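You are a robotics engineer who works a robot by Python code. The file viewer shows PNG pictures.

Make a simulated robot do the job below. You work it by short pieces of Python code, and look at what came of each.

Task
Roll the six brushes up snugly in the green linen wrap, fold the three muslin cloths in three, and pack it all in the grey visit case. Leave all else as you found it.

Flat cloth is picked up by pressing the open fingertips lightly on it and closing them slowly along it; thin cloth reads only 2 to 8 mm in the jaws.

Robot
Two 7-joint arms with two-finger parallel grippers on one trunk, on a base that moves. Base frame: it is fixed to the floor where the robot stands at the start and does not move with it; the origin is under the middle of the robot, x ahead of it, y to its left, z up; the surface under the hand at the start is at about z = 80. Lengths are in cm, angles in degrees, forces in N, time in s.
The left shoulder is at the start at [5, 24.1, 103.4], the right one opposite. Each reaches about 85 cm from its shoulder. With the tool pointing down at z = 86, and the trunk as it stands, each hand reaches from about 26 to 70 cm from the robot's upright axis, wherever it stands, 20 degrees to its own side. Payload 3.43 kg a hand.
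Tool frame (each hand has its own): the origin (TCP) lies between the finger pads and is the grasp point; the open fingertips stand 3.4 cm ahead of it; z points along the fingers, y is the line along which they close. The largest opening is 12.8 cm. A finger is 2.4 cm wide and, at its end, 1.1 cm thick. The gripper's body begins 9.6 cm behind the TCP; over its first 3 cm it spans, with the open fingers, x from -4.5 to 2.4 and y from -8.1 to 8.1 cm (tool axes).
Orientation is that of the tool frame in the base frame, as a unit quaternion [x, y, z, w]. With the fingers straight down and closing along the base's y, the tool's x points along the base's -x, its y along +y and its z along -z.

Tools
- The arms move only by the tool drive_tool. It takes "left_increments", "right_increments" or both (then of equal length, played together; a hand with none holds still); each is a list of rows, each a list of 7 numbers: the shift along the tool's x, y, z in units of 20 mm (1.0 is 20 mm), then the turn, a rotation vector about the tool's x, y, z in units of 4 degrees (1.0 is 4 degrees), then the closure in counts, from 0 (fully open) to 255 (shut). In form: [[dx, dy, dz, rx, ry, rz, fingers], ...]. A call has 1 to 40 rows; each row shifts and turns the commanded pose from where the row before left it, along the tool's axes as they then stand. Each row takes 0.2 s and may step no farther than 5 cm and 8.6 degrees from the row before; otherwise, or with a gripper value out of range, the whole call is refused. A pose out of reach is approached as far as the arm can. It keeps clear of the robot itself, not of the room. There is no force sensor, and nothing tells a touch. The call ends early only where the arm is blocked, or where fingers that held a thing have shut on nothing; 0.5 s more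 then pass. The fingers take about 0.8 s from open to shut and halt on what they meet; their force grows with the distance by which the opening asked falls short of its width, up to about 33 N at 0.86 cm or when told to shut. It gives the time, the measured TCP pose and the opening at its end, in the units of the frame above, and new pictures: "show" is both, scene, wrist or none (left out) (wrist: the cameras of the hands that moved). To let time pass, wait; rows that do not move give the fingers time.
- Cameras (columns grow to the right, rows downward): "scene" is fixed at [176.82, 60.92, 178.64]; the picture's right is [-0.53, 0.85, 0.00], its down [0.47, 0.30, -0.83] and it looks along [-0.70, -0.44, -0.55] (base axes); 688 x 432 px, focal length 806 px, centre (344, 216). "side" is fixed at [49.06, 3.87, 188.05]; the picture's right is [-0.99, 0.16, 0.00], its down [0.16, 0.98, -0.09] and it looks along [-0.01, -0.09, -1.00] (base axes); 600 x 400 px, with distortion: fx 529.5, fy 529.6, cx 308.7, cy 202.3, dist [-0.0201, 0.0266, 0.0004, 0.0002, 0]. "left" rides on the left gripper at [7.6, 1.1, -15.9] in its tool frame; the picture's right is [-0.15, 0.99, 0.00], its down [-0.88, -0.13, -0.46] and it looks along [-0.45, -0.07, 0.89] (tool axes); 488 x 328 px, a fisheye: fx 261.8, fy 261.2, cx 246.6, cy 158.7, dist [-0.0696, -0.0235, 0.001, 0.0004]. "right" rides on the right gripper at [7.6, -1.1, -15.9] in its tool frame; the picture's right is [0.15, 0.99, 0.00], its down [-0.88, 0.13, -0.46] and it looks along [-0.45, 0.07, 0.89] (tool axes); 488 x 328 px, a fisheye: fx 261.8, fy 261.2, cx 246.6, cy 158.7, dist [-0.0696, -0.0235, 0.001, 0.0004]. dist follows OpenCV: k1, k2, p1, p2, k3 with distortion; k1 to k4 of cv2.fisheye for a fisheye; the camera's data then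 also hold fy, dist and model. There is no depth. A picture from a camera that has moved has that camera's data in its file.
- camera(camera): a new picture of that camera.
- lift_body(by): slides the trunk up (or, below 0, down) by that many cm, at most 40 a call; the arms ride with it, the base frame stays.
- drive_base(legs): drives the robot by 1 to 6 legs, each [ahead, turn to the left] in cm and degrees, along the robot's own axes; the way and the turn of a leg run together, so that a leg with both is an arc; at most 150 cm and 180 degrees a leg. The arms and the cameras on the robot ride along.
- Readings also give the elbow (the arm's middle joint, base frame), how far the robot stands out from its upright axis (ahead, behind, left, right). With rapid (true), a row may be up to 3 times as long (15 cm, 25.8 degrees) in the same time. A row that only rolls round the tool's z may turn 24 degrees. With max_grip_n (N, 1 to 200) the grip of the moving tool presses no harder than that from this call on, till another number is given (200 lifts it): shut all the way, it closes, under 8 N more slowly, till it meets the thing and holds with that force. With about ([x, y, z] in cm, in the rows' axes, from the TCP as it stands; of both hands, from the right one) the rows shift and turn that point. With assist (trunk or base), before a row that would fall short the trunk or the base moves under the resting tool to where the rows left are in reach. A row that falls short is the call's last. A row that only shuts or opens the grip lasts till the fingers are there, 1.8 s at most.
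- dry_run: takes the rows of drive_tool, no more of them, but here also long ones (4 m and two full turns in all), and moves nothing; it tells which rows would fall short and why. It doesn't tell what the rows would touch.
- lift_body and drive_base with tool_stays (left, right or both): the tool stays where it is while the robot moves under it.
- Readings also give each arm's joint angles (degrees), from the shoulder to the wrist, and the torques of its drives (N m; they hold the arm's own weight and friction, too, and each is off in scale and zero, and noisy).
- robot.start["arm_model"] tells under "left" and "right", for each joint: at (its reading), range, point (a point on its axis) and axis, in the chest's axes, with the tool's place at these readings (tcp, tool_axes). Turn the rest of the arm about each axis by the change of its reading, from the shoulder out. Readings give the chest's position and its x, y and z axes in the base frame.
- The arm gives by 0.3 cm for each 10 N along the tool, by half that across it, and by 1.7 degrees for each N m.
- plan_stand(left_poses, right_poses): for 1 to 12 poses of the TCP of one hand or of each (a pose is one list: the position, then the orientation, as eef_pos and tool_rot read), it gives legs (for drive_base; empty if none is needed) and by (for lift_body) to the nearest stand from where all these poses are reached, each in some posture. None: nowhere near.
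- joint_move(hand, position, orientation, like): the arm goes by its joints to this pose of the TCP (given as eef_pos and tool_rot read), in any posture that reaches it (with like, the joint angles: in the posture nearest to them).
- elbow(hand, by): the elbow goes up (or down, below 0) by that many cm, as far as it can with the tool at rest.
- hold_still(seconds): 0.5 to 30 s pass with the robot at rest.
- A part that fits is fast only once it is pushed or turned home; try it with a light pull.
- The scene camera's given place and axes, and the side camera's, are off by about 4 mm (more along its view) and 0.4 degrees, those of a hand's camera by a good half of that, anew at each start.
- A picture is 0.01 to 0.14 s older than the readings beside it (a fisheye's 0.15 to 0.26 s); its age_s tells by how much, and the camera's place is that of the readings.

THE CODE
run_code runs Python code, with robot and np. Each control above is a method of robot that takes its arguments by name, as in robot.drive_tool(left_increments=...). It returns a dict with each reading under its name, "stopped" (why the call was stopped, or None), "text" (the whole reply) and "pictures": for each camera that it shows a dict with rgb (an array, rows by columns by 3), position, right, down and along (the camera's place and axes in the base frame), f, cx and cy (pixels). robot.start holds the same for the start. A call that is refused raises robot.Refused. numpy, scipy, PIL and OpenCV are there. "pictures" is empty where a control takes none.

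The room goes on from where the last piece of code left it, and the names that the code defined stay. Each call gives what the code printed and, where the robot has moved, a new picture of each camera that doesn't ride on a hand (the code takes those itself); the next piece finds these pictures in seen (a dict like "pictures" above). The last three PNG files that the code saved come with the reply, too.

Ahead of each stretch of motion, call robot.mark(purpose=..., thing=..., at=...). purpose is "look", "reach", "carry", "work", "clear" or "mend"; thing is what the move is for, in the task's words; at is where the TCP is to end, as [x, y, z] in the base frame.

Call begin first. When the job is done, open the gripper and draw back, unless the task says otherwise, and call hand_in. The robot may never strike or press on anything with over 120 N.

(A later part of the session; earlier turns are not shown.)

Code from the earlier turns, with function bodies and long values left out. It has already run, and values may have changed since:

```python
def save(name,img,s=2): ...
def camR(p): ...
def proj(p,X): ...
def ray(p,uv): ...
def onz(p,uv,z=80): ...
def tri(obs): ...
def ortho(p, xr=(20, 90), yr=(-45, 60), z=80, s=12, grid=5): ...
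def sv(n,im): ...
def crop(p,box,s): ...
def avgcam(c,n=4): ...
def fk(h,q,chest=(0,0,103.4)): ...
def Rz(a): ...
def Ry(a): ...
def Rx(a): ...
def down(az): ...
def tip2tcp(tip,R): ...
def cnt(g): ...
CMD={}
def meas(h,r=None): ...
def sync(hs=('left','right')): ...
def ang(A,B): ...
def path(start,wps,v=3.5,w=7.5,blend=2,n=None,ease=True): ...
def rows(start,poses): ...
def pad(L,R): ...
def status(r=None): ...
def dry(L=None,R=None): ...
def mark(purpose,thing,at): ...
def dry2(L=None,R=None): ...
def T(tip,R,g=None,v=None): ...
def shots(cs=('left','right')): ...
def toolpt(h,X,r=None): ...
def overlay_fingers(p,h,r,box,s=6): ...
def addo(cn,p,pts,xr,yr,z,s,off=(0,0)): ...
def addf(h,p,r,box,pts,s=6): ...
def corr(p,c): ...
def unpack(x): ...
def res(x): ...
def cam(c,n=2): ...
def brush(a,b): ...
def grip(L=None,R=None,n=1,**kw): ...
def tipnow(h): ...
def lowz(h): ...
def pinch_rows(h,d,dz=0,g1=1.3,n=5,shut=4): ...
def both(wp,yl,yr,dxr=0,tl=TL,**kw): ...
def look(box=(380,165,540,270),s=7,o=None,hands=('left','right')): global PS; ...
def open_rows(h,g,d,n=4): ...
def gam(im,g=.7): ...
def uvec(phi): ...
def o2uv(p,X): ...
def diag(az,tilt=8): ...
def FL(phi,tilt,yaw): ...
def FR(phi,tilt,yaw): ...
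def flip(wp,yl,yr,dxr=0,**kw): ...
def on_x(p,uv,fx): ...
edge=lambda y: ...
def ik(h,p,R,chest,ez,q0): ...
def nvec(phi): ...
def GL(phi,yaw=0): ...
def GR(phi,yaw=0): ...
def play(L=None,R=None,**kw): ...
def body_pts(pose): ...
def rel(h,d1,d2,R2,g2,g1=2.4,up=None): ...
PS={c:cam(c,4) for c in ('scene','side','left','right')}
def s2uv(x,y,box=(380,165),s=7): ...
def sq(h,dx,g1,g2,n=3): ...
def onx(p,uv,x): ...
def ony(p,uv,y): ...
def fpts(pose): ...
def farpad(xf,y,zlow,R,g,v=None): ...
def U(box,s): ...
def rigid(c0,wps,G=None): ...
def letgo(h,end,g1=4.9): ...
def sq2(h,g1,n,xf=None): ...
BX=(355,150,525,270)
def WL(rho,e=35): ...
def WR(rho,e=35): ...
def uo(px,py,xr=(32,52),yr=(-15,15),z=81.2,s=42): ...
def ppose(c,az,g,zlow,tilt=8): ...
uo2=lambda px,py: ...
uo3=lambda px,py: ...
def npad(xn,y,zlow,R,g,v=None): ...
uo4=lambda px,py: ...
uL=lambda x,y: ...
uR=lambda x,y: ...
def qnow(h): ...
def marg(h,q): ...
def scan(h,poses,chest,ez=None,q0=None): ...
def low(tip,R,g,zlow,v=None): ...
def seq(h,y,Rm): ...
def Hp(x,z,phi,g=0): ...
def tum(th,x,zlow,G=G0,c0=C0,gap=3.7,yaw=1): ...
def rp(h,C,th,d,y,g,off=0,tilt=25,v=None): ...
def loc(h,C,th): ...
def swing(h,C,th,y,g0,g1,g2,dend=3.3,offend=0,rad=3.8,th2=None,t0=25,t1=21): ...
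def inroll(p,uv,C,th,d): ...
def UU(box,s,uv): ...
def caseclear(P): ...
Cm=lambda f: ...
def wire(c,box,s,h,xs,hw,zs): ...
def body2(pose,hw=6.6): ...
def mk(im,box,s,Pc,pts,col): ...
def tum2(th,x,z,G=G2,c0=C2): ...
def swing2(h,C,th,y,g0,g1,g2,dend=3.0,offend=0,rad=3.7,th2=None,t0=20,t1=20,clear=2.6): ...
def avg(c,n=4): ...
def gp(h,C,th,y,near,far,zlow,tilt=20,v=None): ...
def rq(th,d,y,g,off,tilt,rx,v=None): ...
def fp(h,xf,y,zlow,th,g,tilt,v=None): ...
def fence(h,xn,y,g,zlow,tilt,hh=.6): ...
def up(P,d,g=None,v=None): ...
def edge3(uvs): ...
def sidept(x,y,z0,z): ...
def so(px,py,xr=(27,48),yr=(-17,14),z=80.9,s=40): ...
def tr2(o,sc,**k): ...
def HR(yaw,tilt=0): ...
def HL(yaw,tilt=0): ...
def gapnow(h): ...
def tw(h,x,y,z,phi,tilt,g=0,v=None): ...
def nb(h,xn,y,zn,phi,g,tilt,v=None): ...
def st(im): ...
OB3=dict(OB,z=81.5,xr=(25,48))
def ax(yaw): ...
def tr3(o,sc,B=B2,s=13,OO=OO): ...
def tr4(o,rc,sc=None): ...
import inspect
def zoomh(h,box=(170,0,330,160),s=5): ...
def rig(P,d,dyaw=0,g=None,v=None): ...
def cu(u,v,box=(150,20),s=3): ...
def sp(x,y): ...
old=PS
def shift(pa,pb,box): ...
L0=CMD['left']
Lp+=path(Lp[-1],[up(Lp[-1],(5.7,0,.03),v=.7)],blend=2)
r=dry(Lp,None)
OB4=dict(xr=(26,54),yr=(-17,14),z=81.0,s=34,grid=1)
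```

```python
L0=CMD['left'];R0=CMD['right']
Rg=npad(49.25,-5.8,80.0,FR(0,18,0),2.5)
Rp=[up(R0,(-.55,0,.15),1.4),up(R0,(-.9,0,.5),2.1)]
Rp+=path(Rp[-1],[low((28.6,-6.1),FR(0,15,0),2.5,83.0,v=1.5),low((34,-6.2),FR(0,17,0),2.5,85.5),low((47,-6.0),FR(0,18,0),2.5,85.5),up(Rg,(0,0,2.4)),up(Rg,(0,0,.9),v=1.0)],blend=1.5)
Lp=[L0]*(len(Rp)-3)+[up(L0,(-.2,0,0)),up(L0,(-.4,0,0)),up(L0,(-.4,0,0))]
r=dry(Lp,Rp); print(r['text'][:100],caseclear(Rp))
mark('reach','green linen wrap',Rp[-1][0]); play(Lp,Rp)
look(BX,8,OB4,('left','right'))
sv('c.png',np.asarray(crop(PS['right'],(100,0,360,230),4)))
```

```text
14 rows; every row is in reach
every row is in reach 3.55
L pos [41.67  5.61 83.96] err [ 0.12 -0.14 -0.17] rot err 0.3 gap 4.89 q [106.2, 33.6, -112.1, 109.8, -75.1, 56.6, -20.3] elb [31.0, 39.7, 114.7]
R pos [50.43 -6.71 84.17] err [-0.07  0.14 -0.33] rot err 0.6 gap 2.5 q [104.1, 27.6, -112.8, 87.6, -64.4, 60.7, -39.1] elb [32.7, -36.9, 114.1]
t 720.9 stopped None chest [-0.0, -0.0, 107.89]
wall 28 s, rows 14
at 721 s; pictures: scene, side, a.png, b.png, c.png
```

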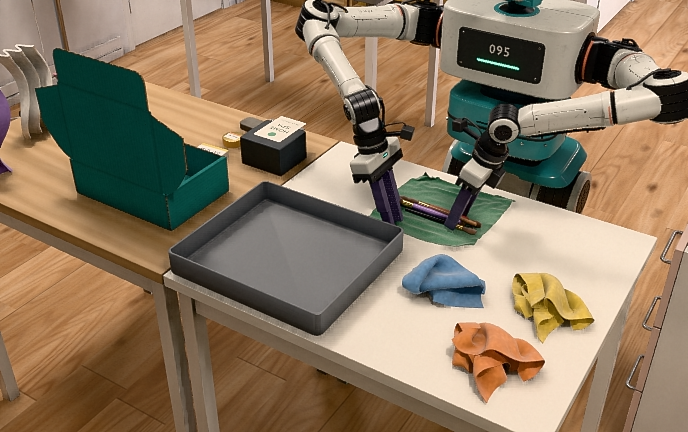

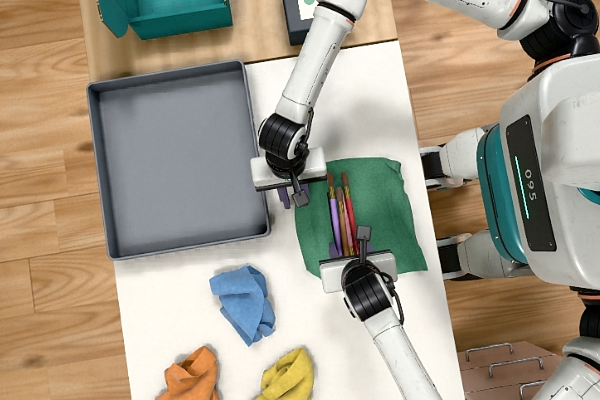

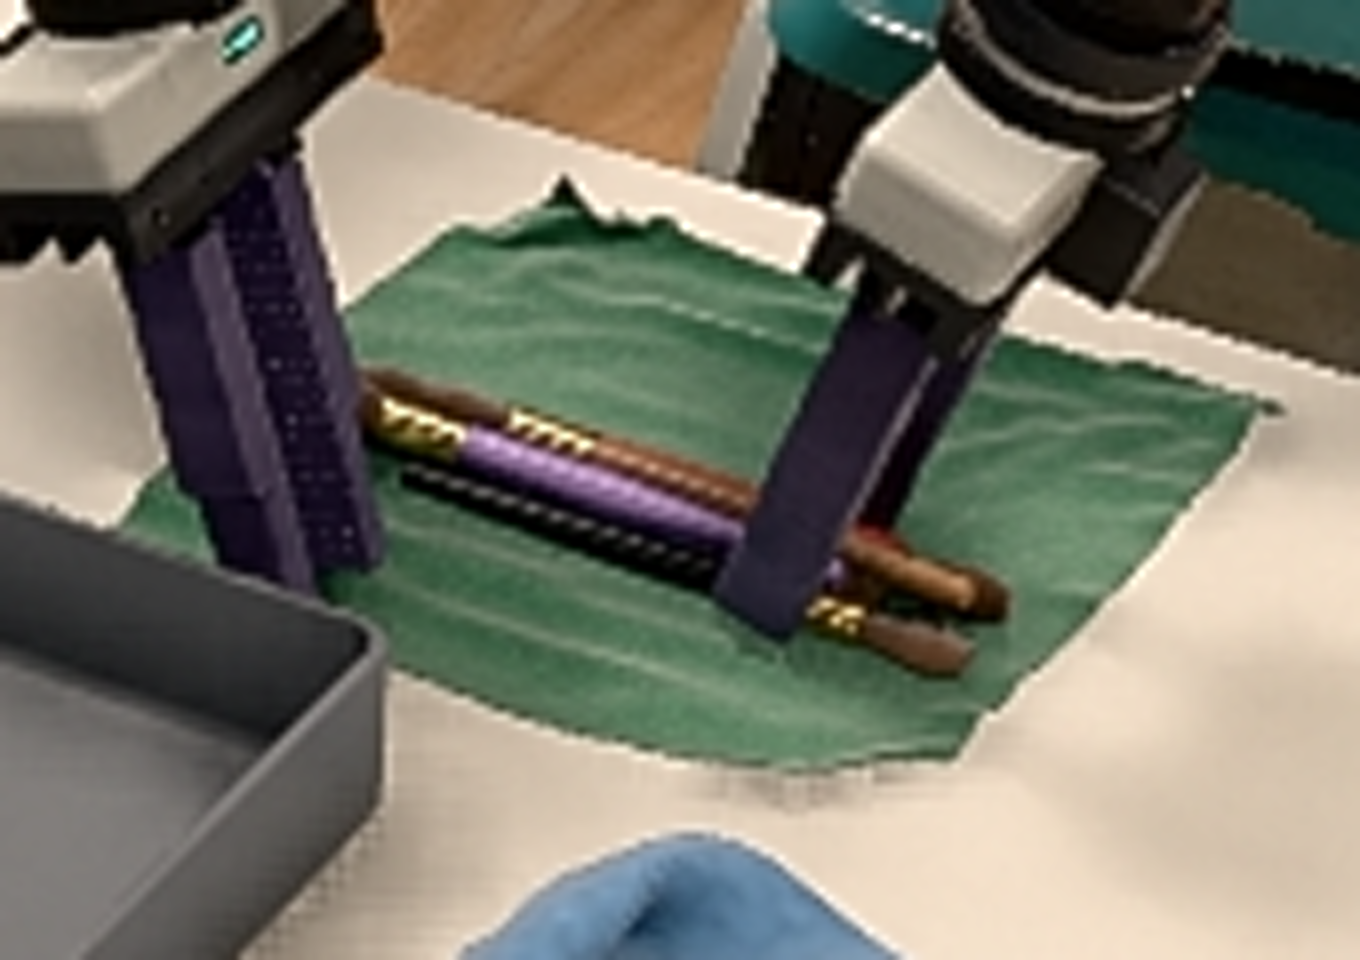

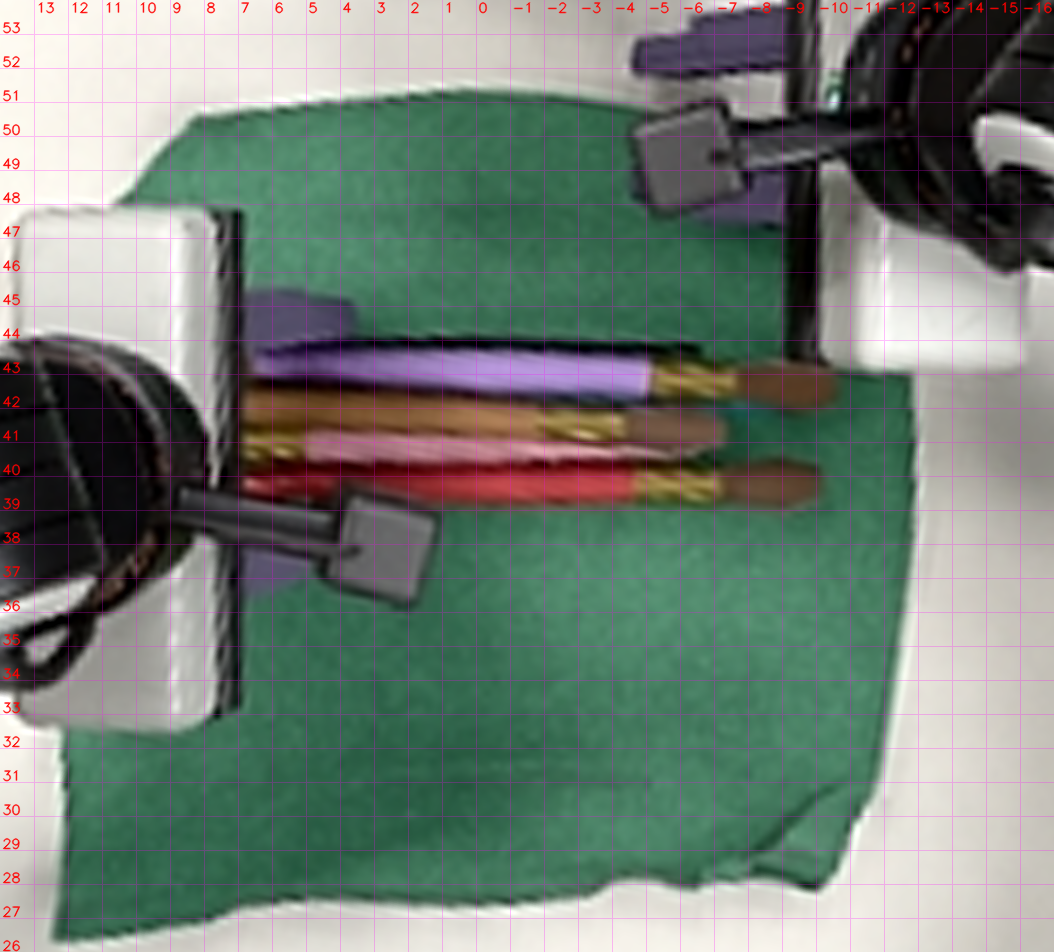

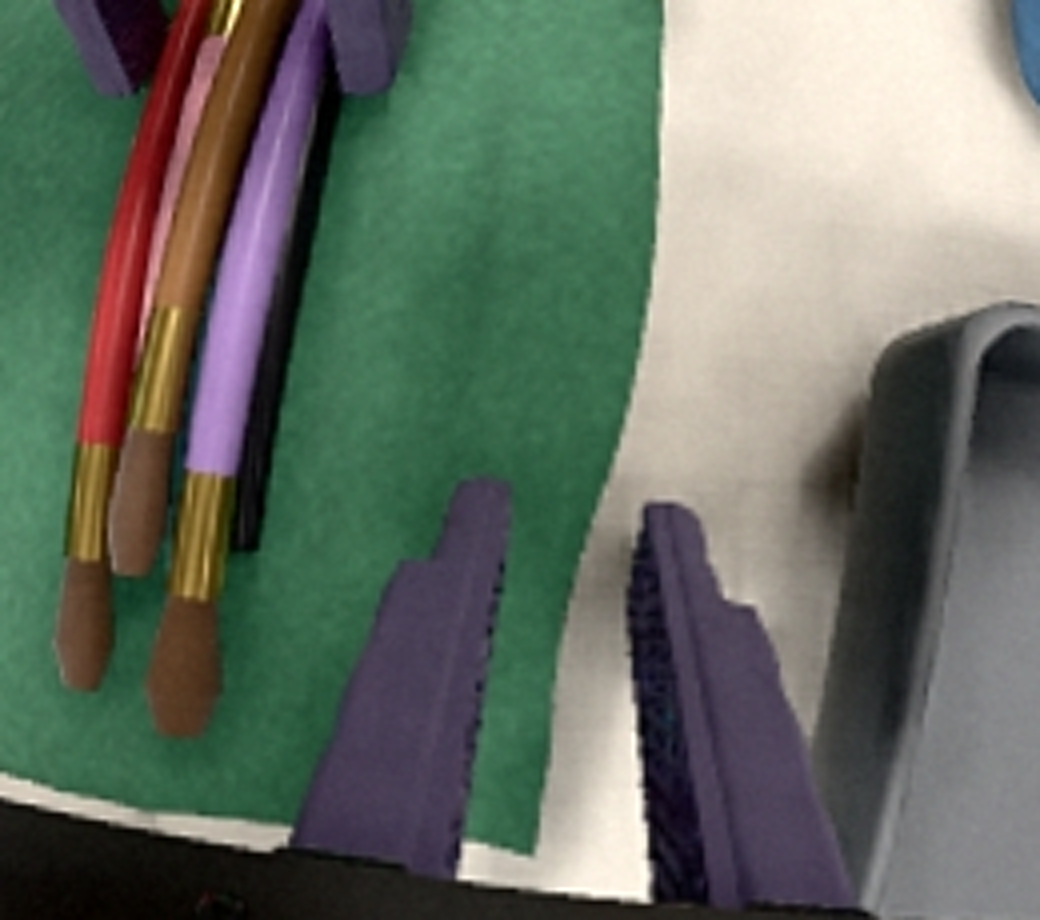

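```python
R0=CMD['right']
Rg=npad(49.25,-5.8,80.17,FR(0,18,0),2.5)
play(None,[up(Rg,(0,0,.3)),Rg])
play(None,pinch_rows('right',(-1.05,0,0),n=2,shut=2))
look(BX,8,OB4,('left','right'))
sv('c.png',np.asarray(crop(PS['right'],(100,0,360,230),4)))
```

```text
L pos [41.65  5.61 83.97] err [ 0.1  -0.14 -0.16] rot err 0.2 gap 4.89 q [106.2, 33.6, -112.1, 109.8, -75.1, 56.6, -20.4] elb [31.0, 39.7, 114.7]
R pos [50.43 -6.71 83.65] err [-0.07  0.14 -0.12] rot err 0.6 gap 2.5 q [103.6, 27.6, -113.0, 87.6, -64.8, 60.2, -39.1] elb [32.7, -36.8, 113.8]
t 721.5 stopped None chest [-0.02, -0.0, 107.9]
wall 4 s, rows 2
L pos [41.66  5.61 83.96] err [ 0.11 -0.14 -0.17] rot err 0.2 gap 4.89 q [106.2, 33.6, -112.1, 109.8, -75.1, 56.6, -20.4] elb [31.0, 39.7, 114.7]
R pos [49.43 -6.66 83.67] err [-0.02  0.19 -0.1 ] rot err 0.4 gap 0.15 q [104.1, 28.6, -113.3, 90.5, -65.6, 59.2, -37.2] elb [32.4, -37.4, 114.0]
t 723.4 stopped None chest [-0.01, 0.01, 107.89]
wall 17 s, rows 6
at 723 s; pictures: scene, side, a.png, b.png, c.png
```

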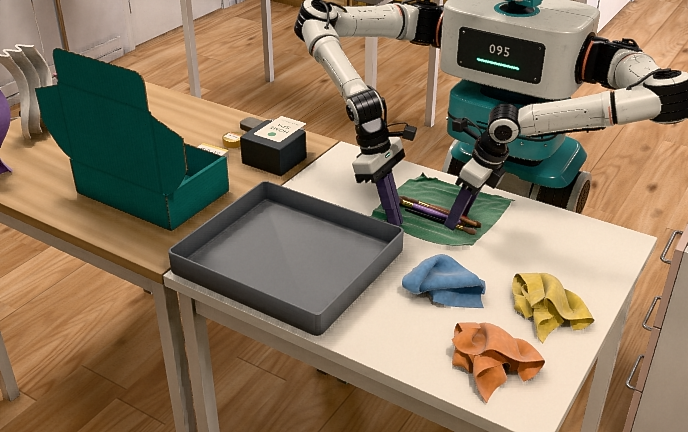

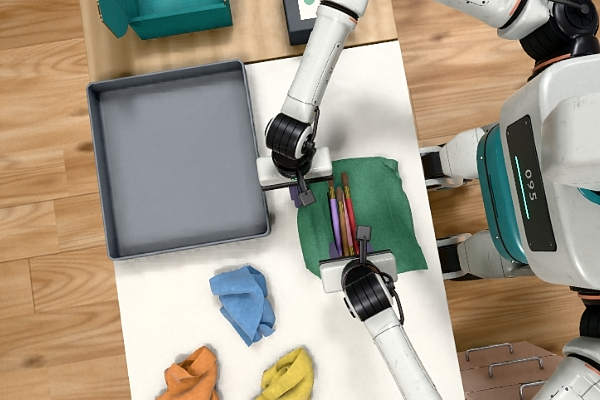

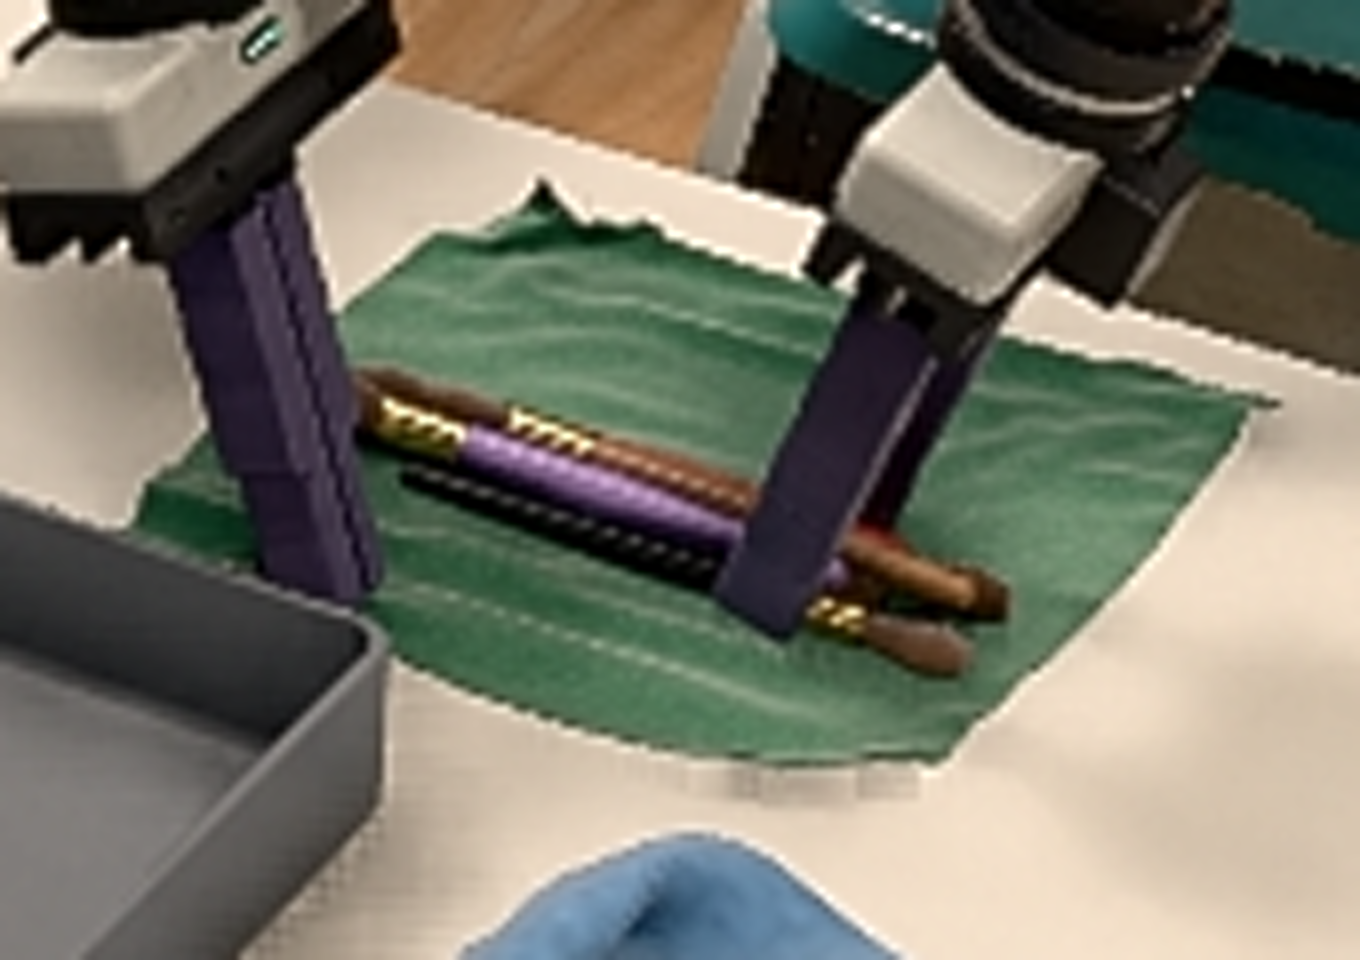

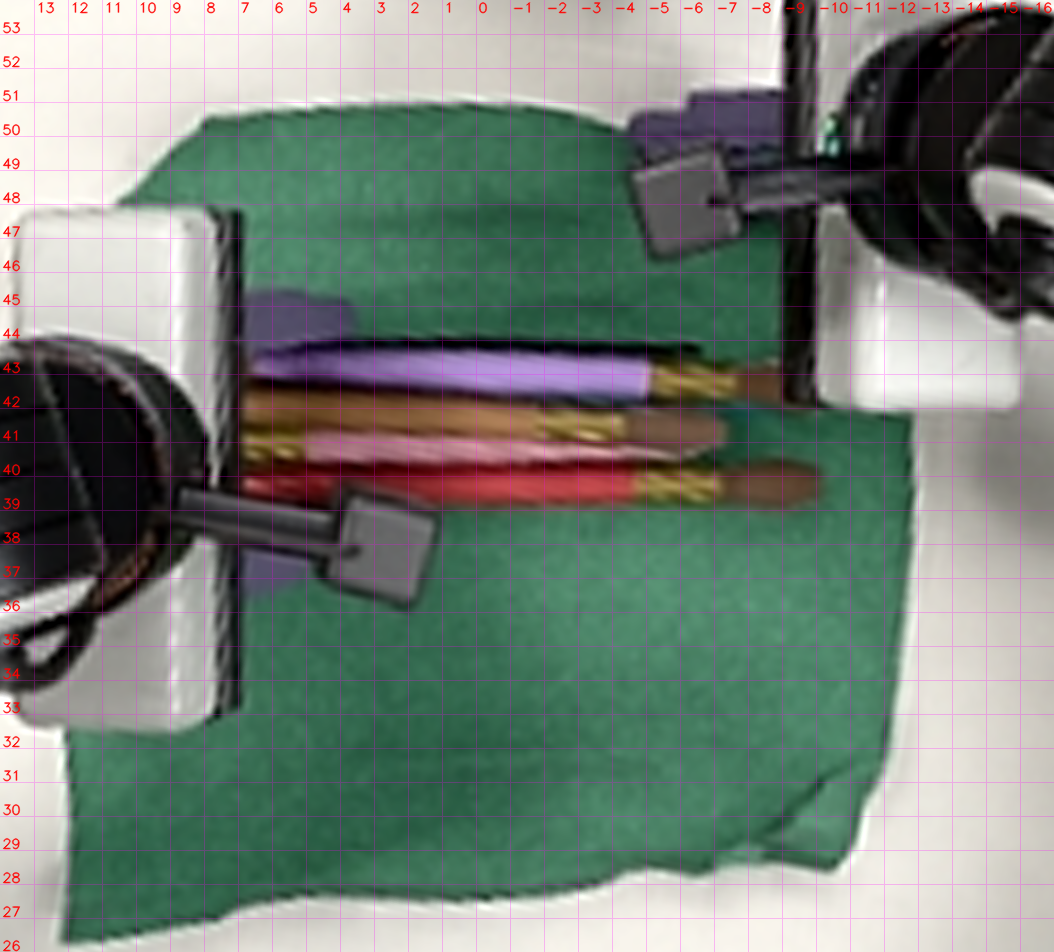

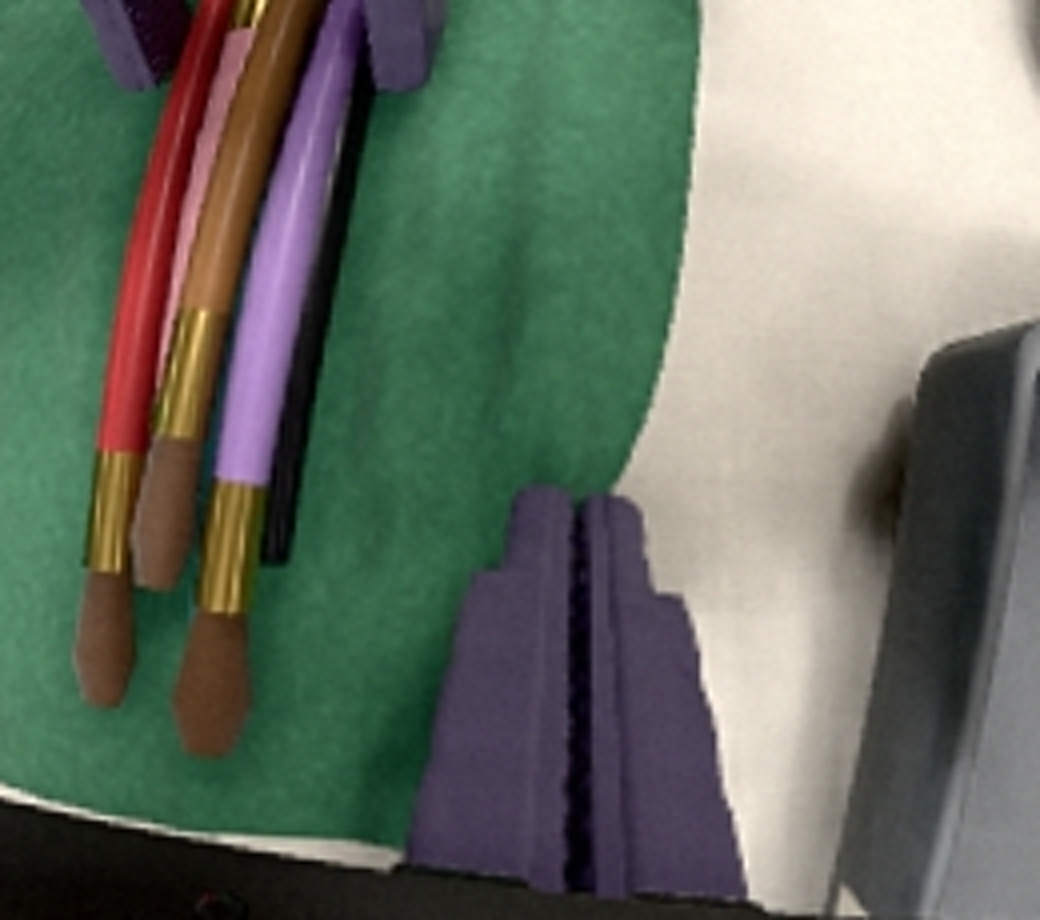

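```python
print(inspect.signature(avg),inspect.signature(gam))
pr=avg('right',4); pl=avg('left',4); psn=avg('scene',4)
a=np.asarray(crop(pr,(215,95,285,165),12)); sv('a.png',gam(a,.6) if 1 else a)
uv=proj(pl,tipnow('right')); print(uv)
u,v=int(uv[0]),int(uv[1])
sv('b.png',gam(np.asarray(crop(pl,(max(u-50,0),max(v-30,0),u+50,max(v-30,0)+90),10)),.6))
sv('c.png',gam(np.asarray(crop(psn,(365,200,445,250),14)),.7))
```

```text
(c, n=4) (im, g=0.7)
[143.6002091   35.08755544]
at 723 s; pictures: a.png, b.png, c.png
```

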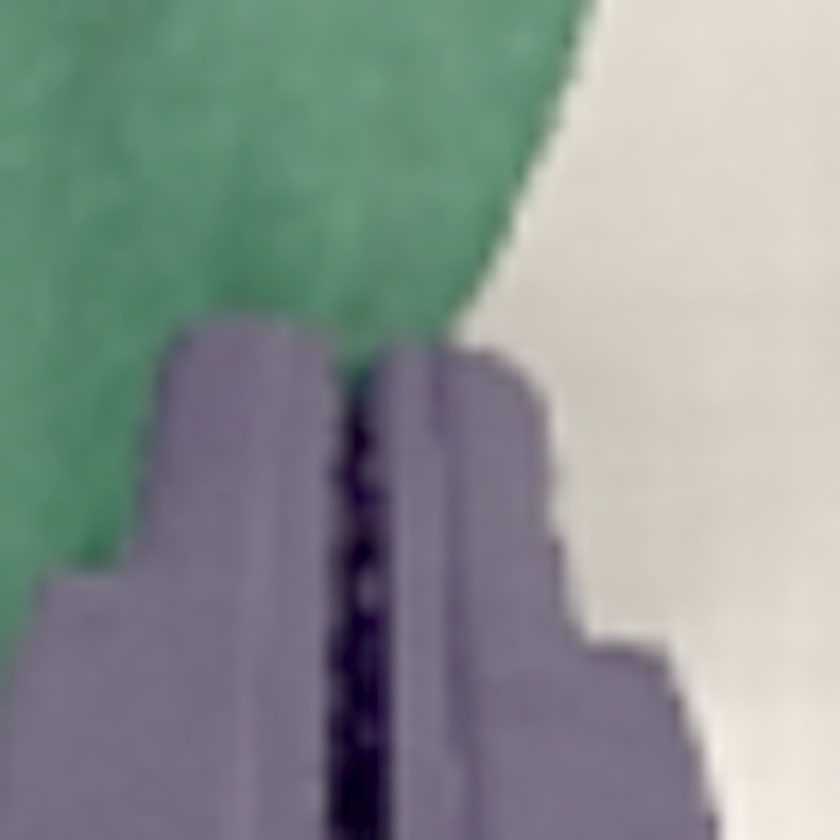

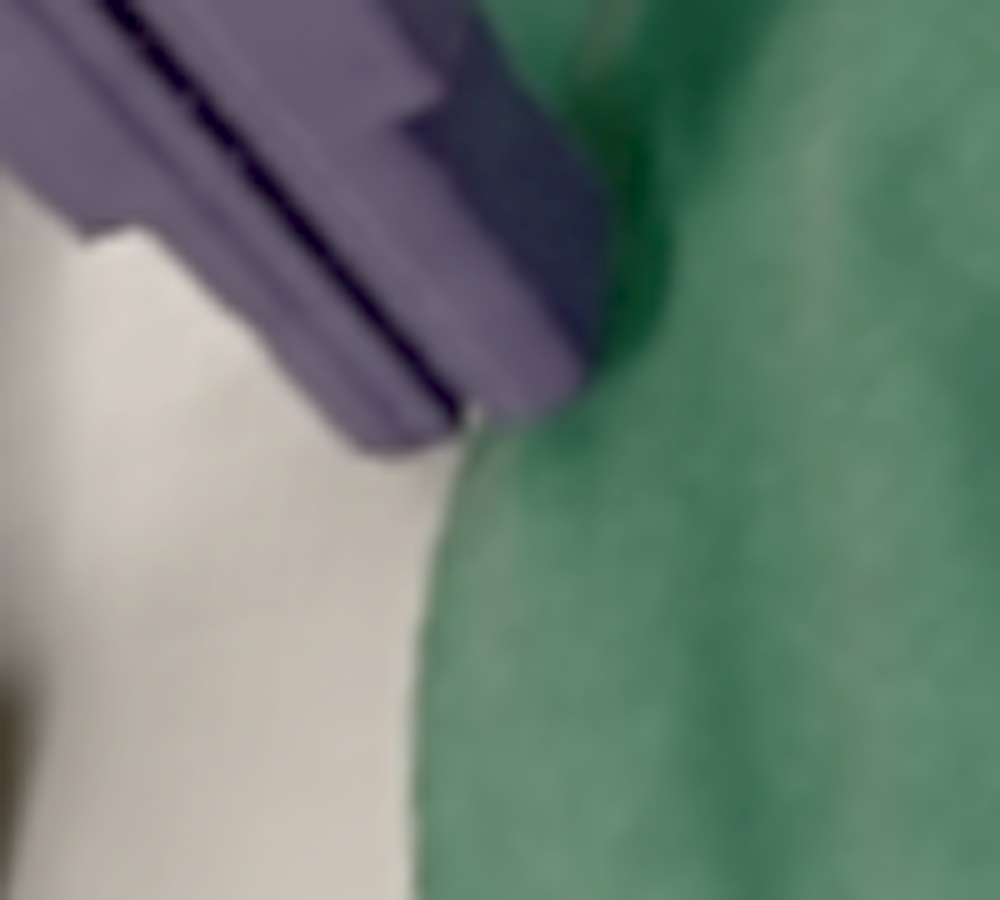

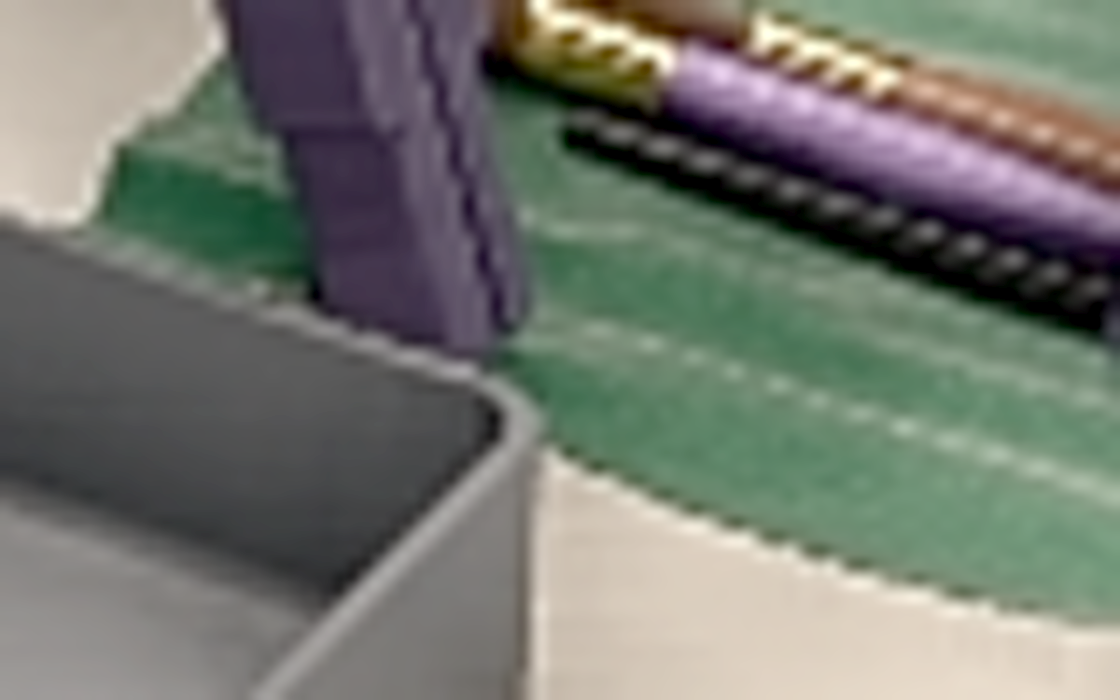

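```python
R0=CMD['right']
mark('work','green linen wrap',R0[0]+[0,0,1.5])
play(None,[up(R0,(0.1,0,.5)),up(R0,(0.15,0,1.1)),up(R0,(0.1,0,1.6))])
look(BX,8,OB4,('left','right'))
pl=PS['left']; uv=proj(pl,tipnow('right')); u,v=int(uv[0]),int(uv[1])
sv('c.png',np.hstack([gam(np.asarray(crop(pl,(u-40,max(v-30,0),u+50,max(v-30,0)+120),7)),.7),gam(np.asarray(crop(PS['right'],(205,70,295,190),7)),.7)]))
```

```text
L pos [41.67  5.6  83.96] err [ 0.12 -0.15 -0.17] rot err 0.2 gap 4.89 q [106.2, 33.6, -112.1, 109.8, -75.1, 56.6, -20.4] elb [31.0, 39.7, 114.7]
R pos [49.49 -6.7  85.06] err [-0.06  0.15 -0.31] rot err 0.7 gap 0.15 q [105.3, 28.7, -112.3, 90.2, -64.6, 61.2, -37.3] elb [32.3, -37.4, 114.6]
t 724.4 stopped None chest [-0.0, -0.0, 107.89]
wall 9 s, rows 3
at 724 s; pictures: scene, side, a.png, b.png, c.png
```

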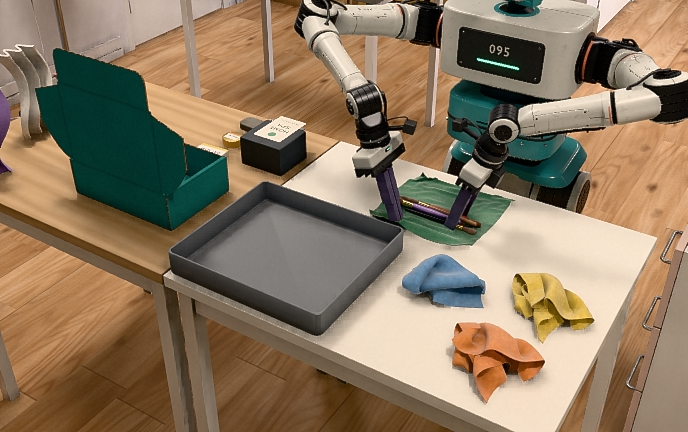

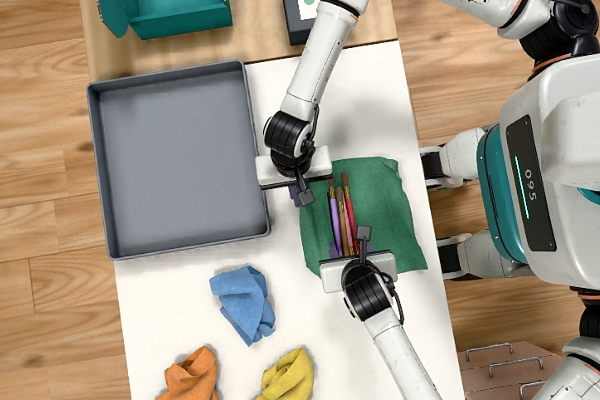

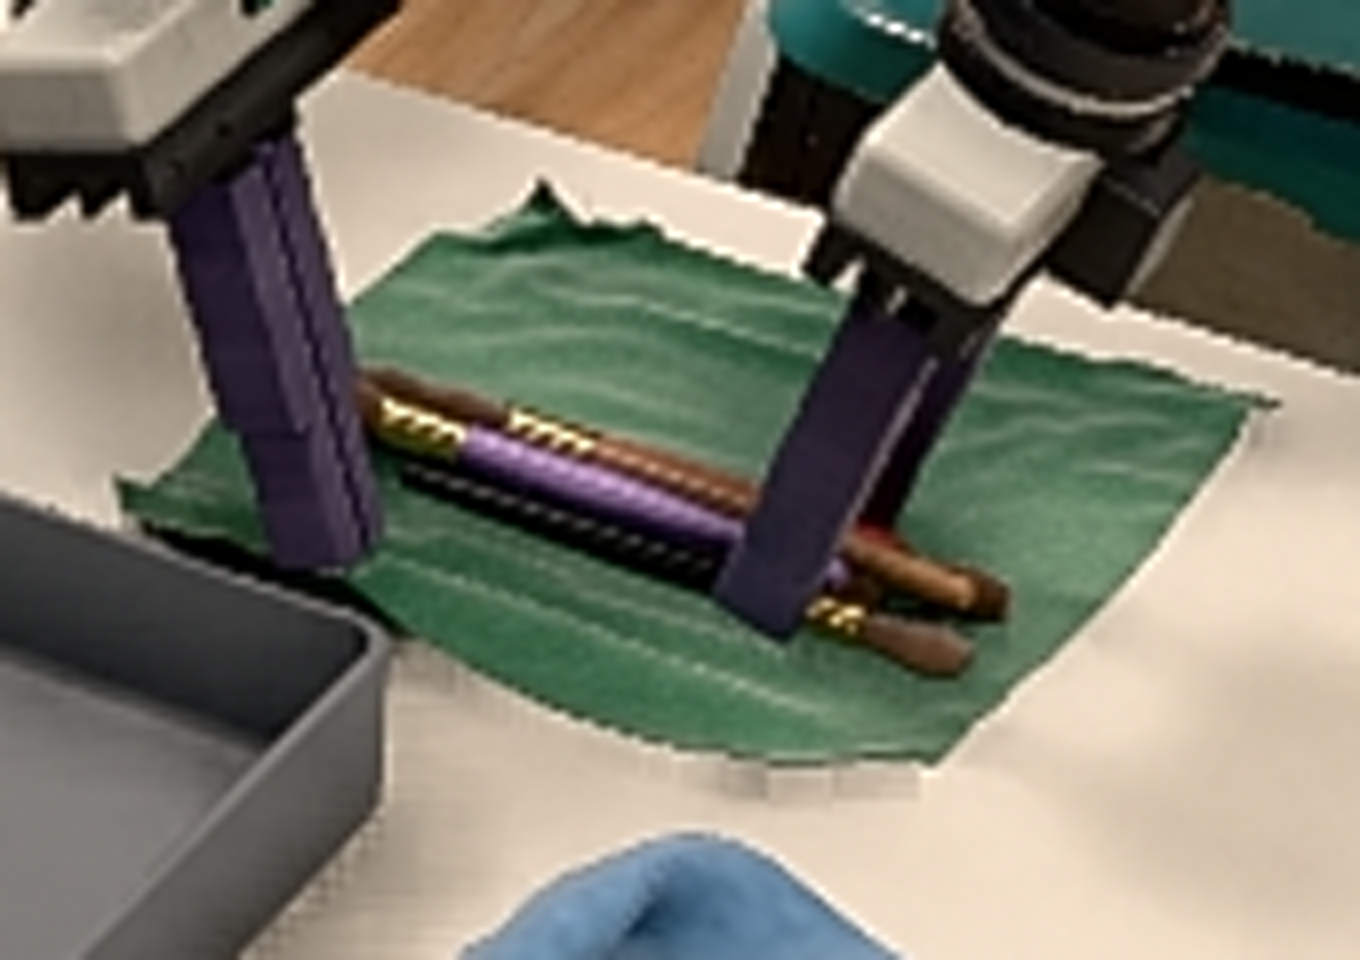

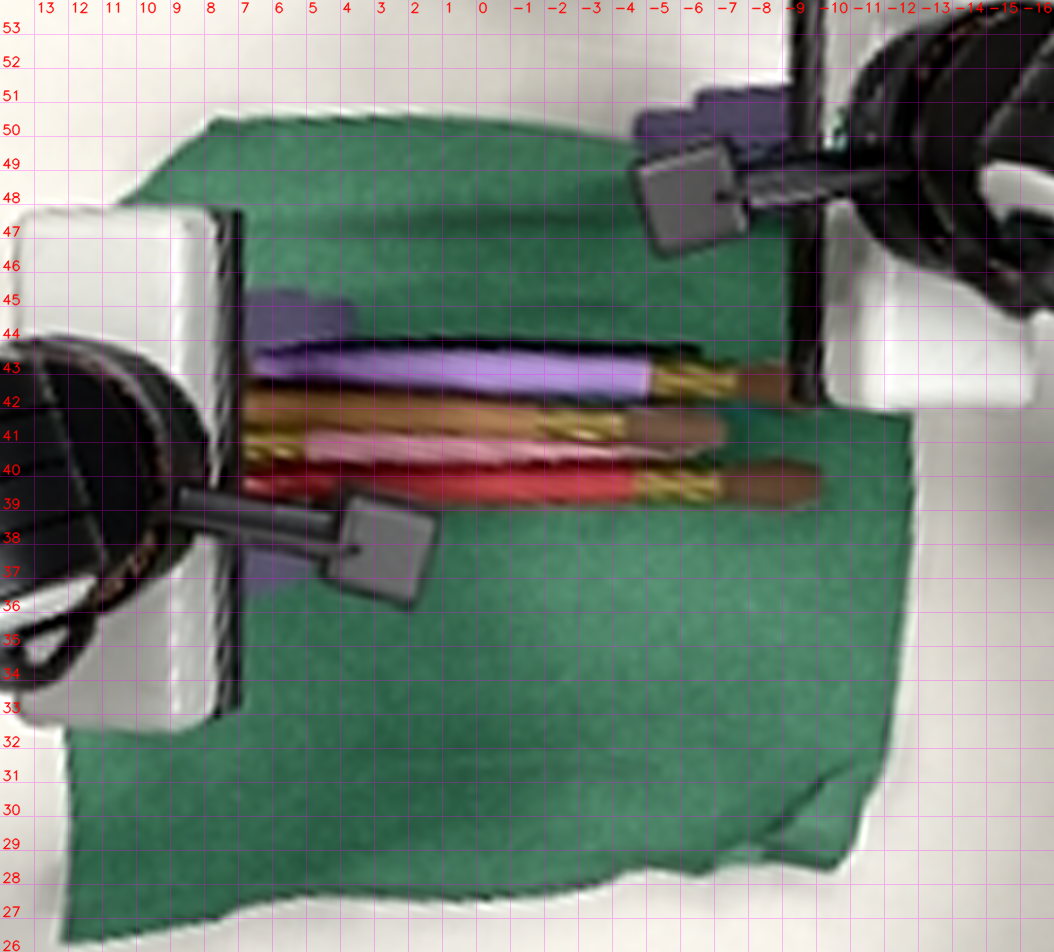

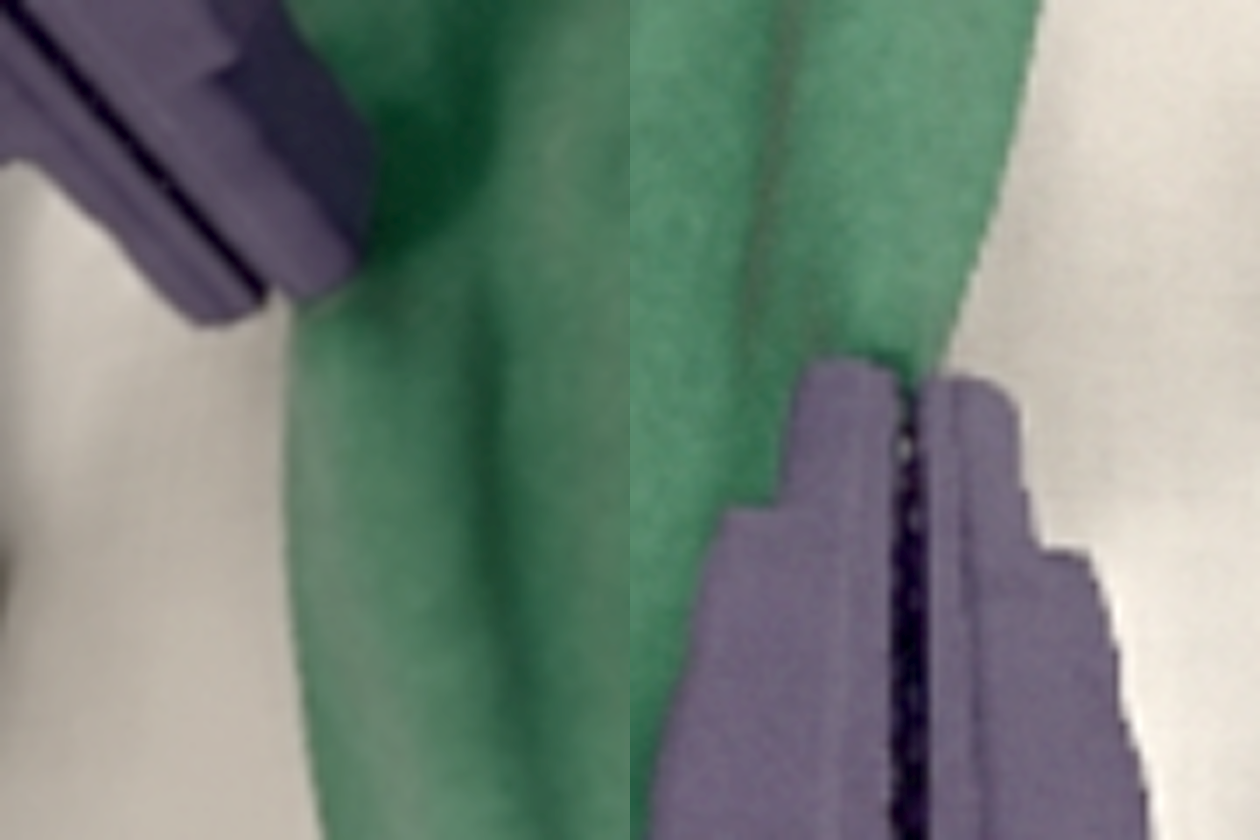

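```python
def invo(th,L0,circ,r=.76,sgn=1):
    "end of a taut flap of length L0 (from the bottom of circ[0]) wrapped by th deg; sgn=+1: flap starts toward +x"
    C=[np.array([sgn*c[0],c[1]]) for c in circ]; L=L0; a0=0; k=0
    while k+1<len(C):
        d=C[k+1]-C[k]; a=np.degrees(np.arctan2(d[1],d[0]))%360
        if th<=a or L<r*np.radians(a-a0)+np.linalg.norm(d): break
        L-=r*np.radians(a-a0)+np.linalg.norm(d); a0=a; k+=1
    t=np.radians(th); L-=r*np.radians(th-a0)
    p=C[k]+r*np.array([np.sin(t),-np.cos(t)])+L*np.array([np.cos(t),np.sin(t)])
    return sgn*p[0],p[1]
CF=[(43.45,80.9),(43.1,82.0),(41.7,81.95),(39.8,80.9)]
L0=CMD['left'];R0=CMD['right']
RL=FL(0,18,0)
Lg=npad(49.0,6.0,80.1,RL,2.6)
Lp=[up(L0,(0,0,0),5.5),up(L0,(0,0,1.0),5.7),up(L0,(.1,.2,2.7),5.7),low((45.5,5.5),RL,4.2,83.6),low((49.3,6.0),RL,2.8,83.0),up(Lg,(0,0,1.0)),up(Lg,(0,0,.15)),Lg]
Lp+=[up(Lg,(-.3,0,0),2.0),up(Lg,(-.65,0,0),1.35),up(Lg,(-1.1,0,0),0),up(Lg,(-1.15,0,0),0),up(Lg,(-1.15,0,0),0)]
n0=len(Lp); Rp=[R0]*n0
for th,phi in ((12,0),(28,-2),(46,-4),(64,-7),(78,-9)):
    x,z=invo(th,5.9,CF); Lp.append(tw('left',x,6.0,z+.45,phi,18))
    x,z=invo(max(th,16),6.7,CF); Rp.append(tw('right',x,-5.8,z+.55,phi,18))
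for a,b in zip(Lp,Rp): print(np.round(a[0]+3.4*a[1][:,2],2),round(fpts(a)[:,2].min(),2),round(a[2],2),np.round(b[0]+3.4*b[1][:,2],2))
r=dry(Lp,Rp); print(r['text'][:200])
if 'every row' in r['text']:
    mark('work','green linen wrap',Lp[-1][0]); play(Lp,Rp,max_grip_n=200)
    look(BX,8,OB4,('left','right'))
```

```text
[41.55  4.7  80.9 ] 80.53 5.5 [49.55 -5.8  82.14]
[41.55  4.7  81.9 ] 81.53 5.7 [49.55 -5.8  82.14]
[41.65  4.9  83.6 ] 83.23 5.7 [49.55 -5.8  82.14]
[45.5   5.5  83.97] 83.6 4.2 [49.55 -5.8  82.14]
[49.3   6.   83.37] 83.0 2.8 [49.55 -5.8  82.14]
[50.3   6.   81.47] 81.1 2.6 [49.55 -5.8  82.14]
[50.3   6.   80.62] 80.25 2.6 [49.55 -5.8  82.14]
[50.3   6.   80.47] 80.1 2.6 [49.55 -5.8  82.14]
[50.    6.   80.47] 80.1 2.0 [49.55 -5.8  82.14]
[49.65  6.   80.47] 80.1 1.35 [49.55 -5.8  82.14]
[49.2   6.   80.47] 80.1 0 [49.55 -5.8  82.14]
[49.15  6.   80.47] 80.1 0 [49.55 -5.8  82.14]
[49.15  6.   80.47] 80.1 0 [49.55 -5.8  82.14]
[49.22  6.   81.8 ] 81.43 0 [49.9  -5.8  82.51]
[48.69  6.   83.27] 82.87 0 [49.39 -5.8  83.75]
[47.67  6.   84.63] 84.18 0 [48.23 -5.8  85.3 ]
[46.35  6.   85.56] 85.05 0 [46.7  -5.8  86.38]
[45.2   6.   85.95] 85.41 0 [45.37 -5.8  86.83]
18 rows; every row is in reach
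every row is in reach
L pos [44.81  6.89 88.95] err [ 0.11 -0.16 -0.19] rot err 0.4 gap 0.15 q [112.7, 36.4, -111.1, 110.9, -77.0, 57.4, -21.1] elb [29.3, 41.0, 117.3]
R pos [44.85 -6.75 89.85] err [-0.02  0.1  -0.18] rot err 0.7 gap 0.15 q [115.6, 35.5, -113.0, 110.2, -73.6, 56.5, -22.6] elb [29.1, -40.6, 118.5]
t 728.9 stopped None chest [0.01, -0.01, 107.89]
wall 46 s, rows 18
at 730 s; pictures: scene, side, a.png, b.png, c.png
```

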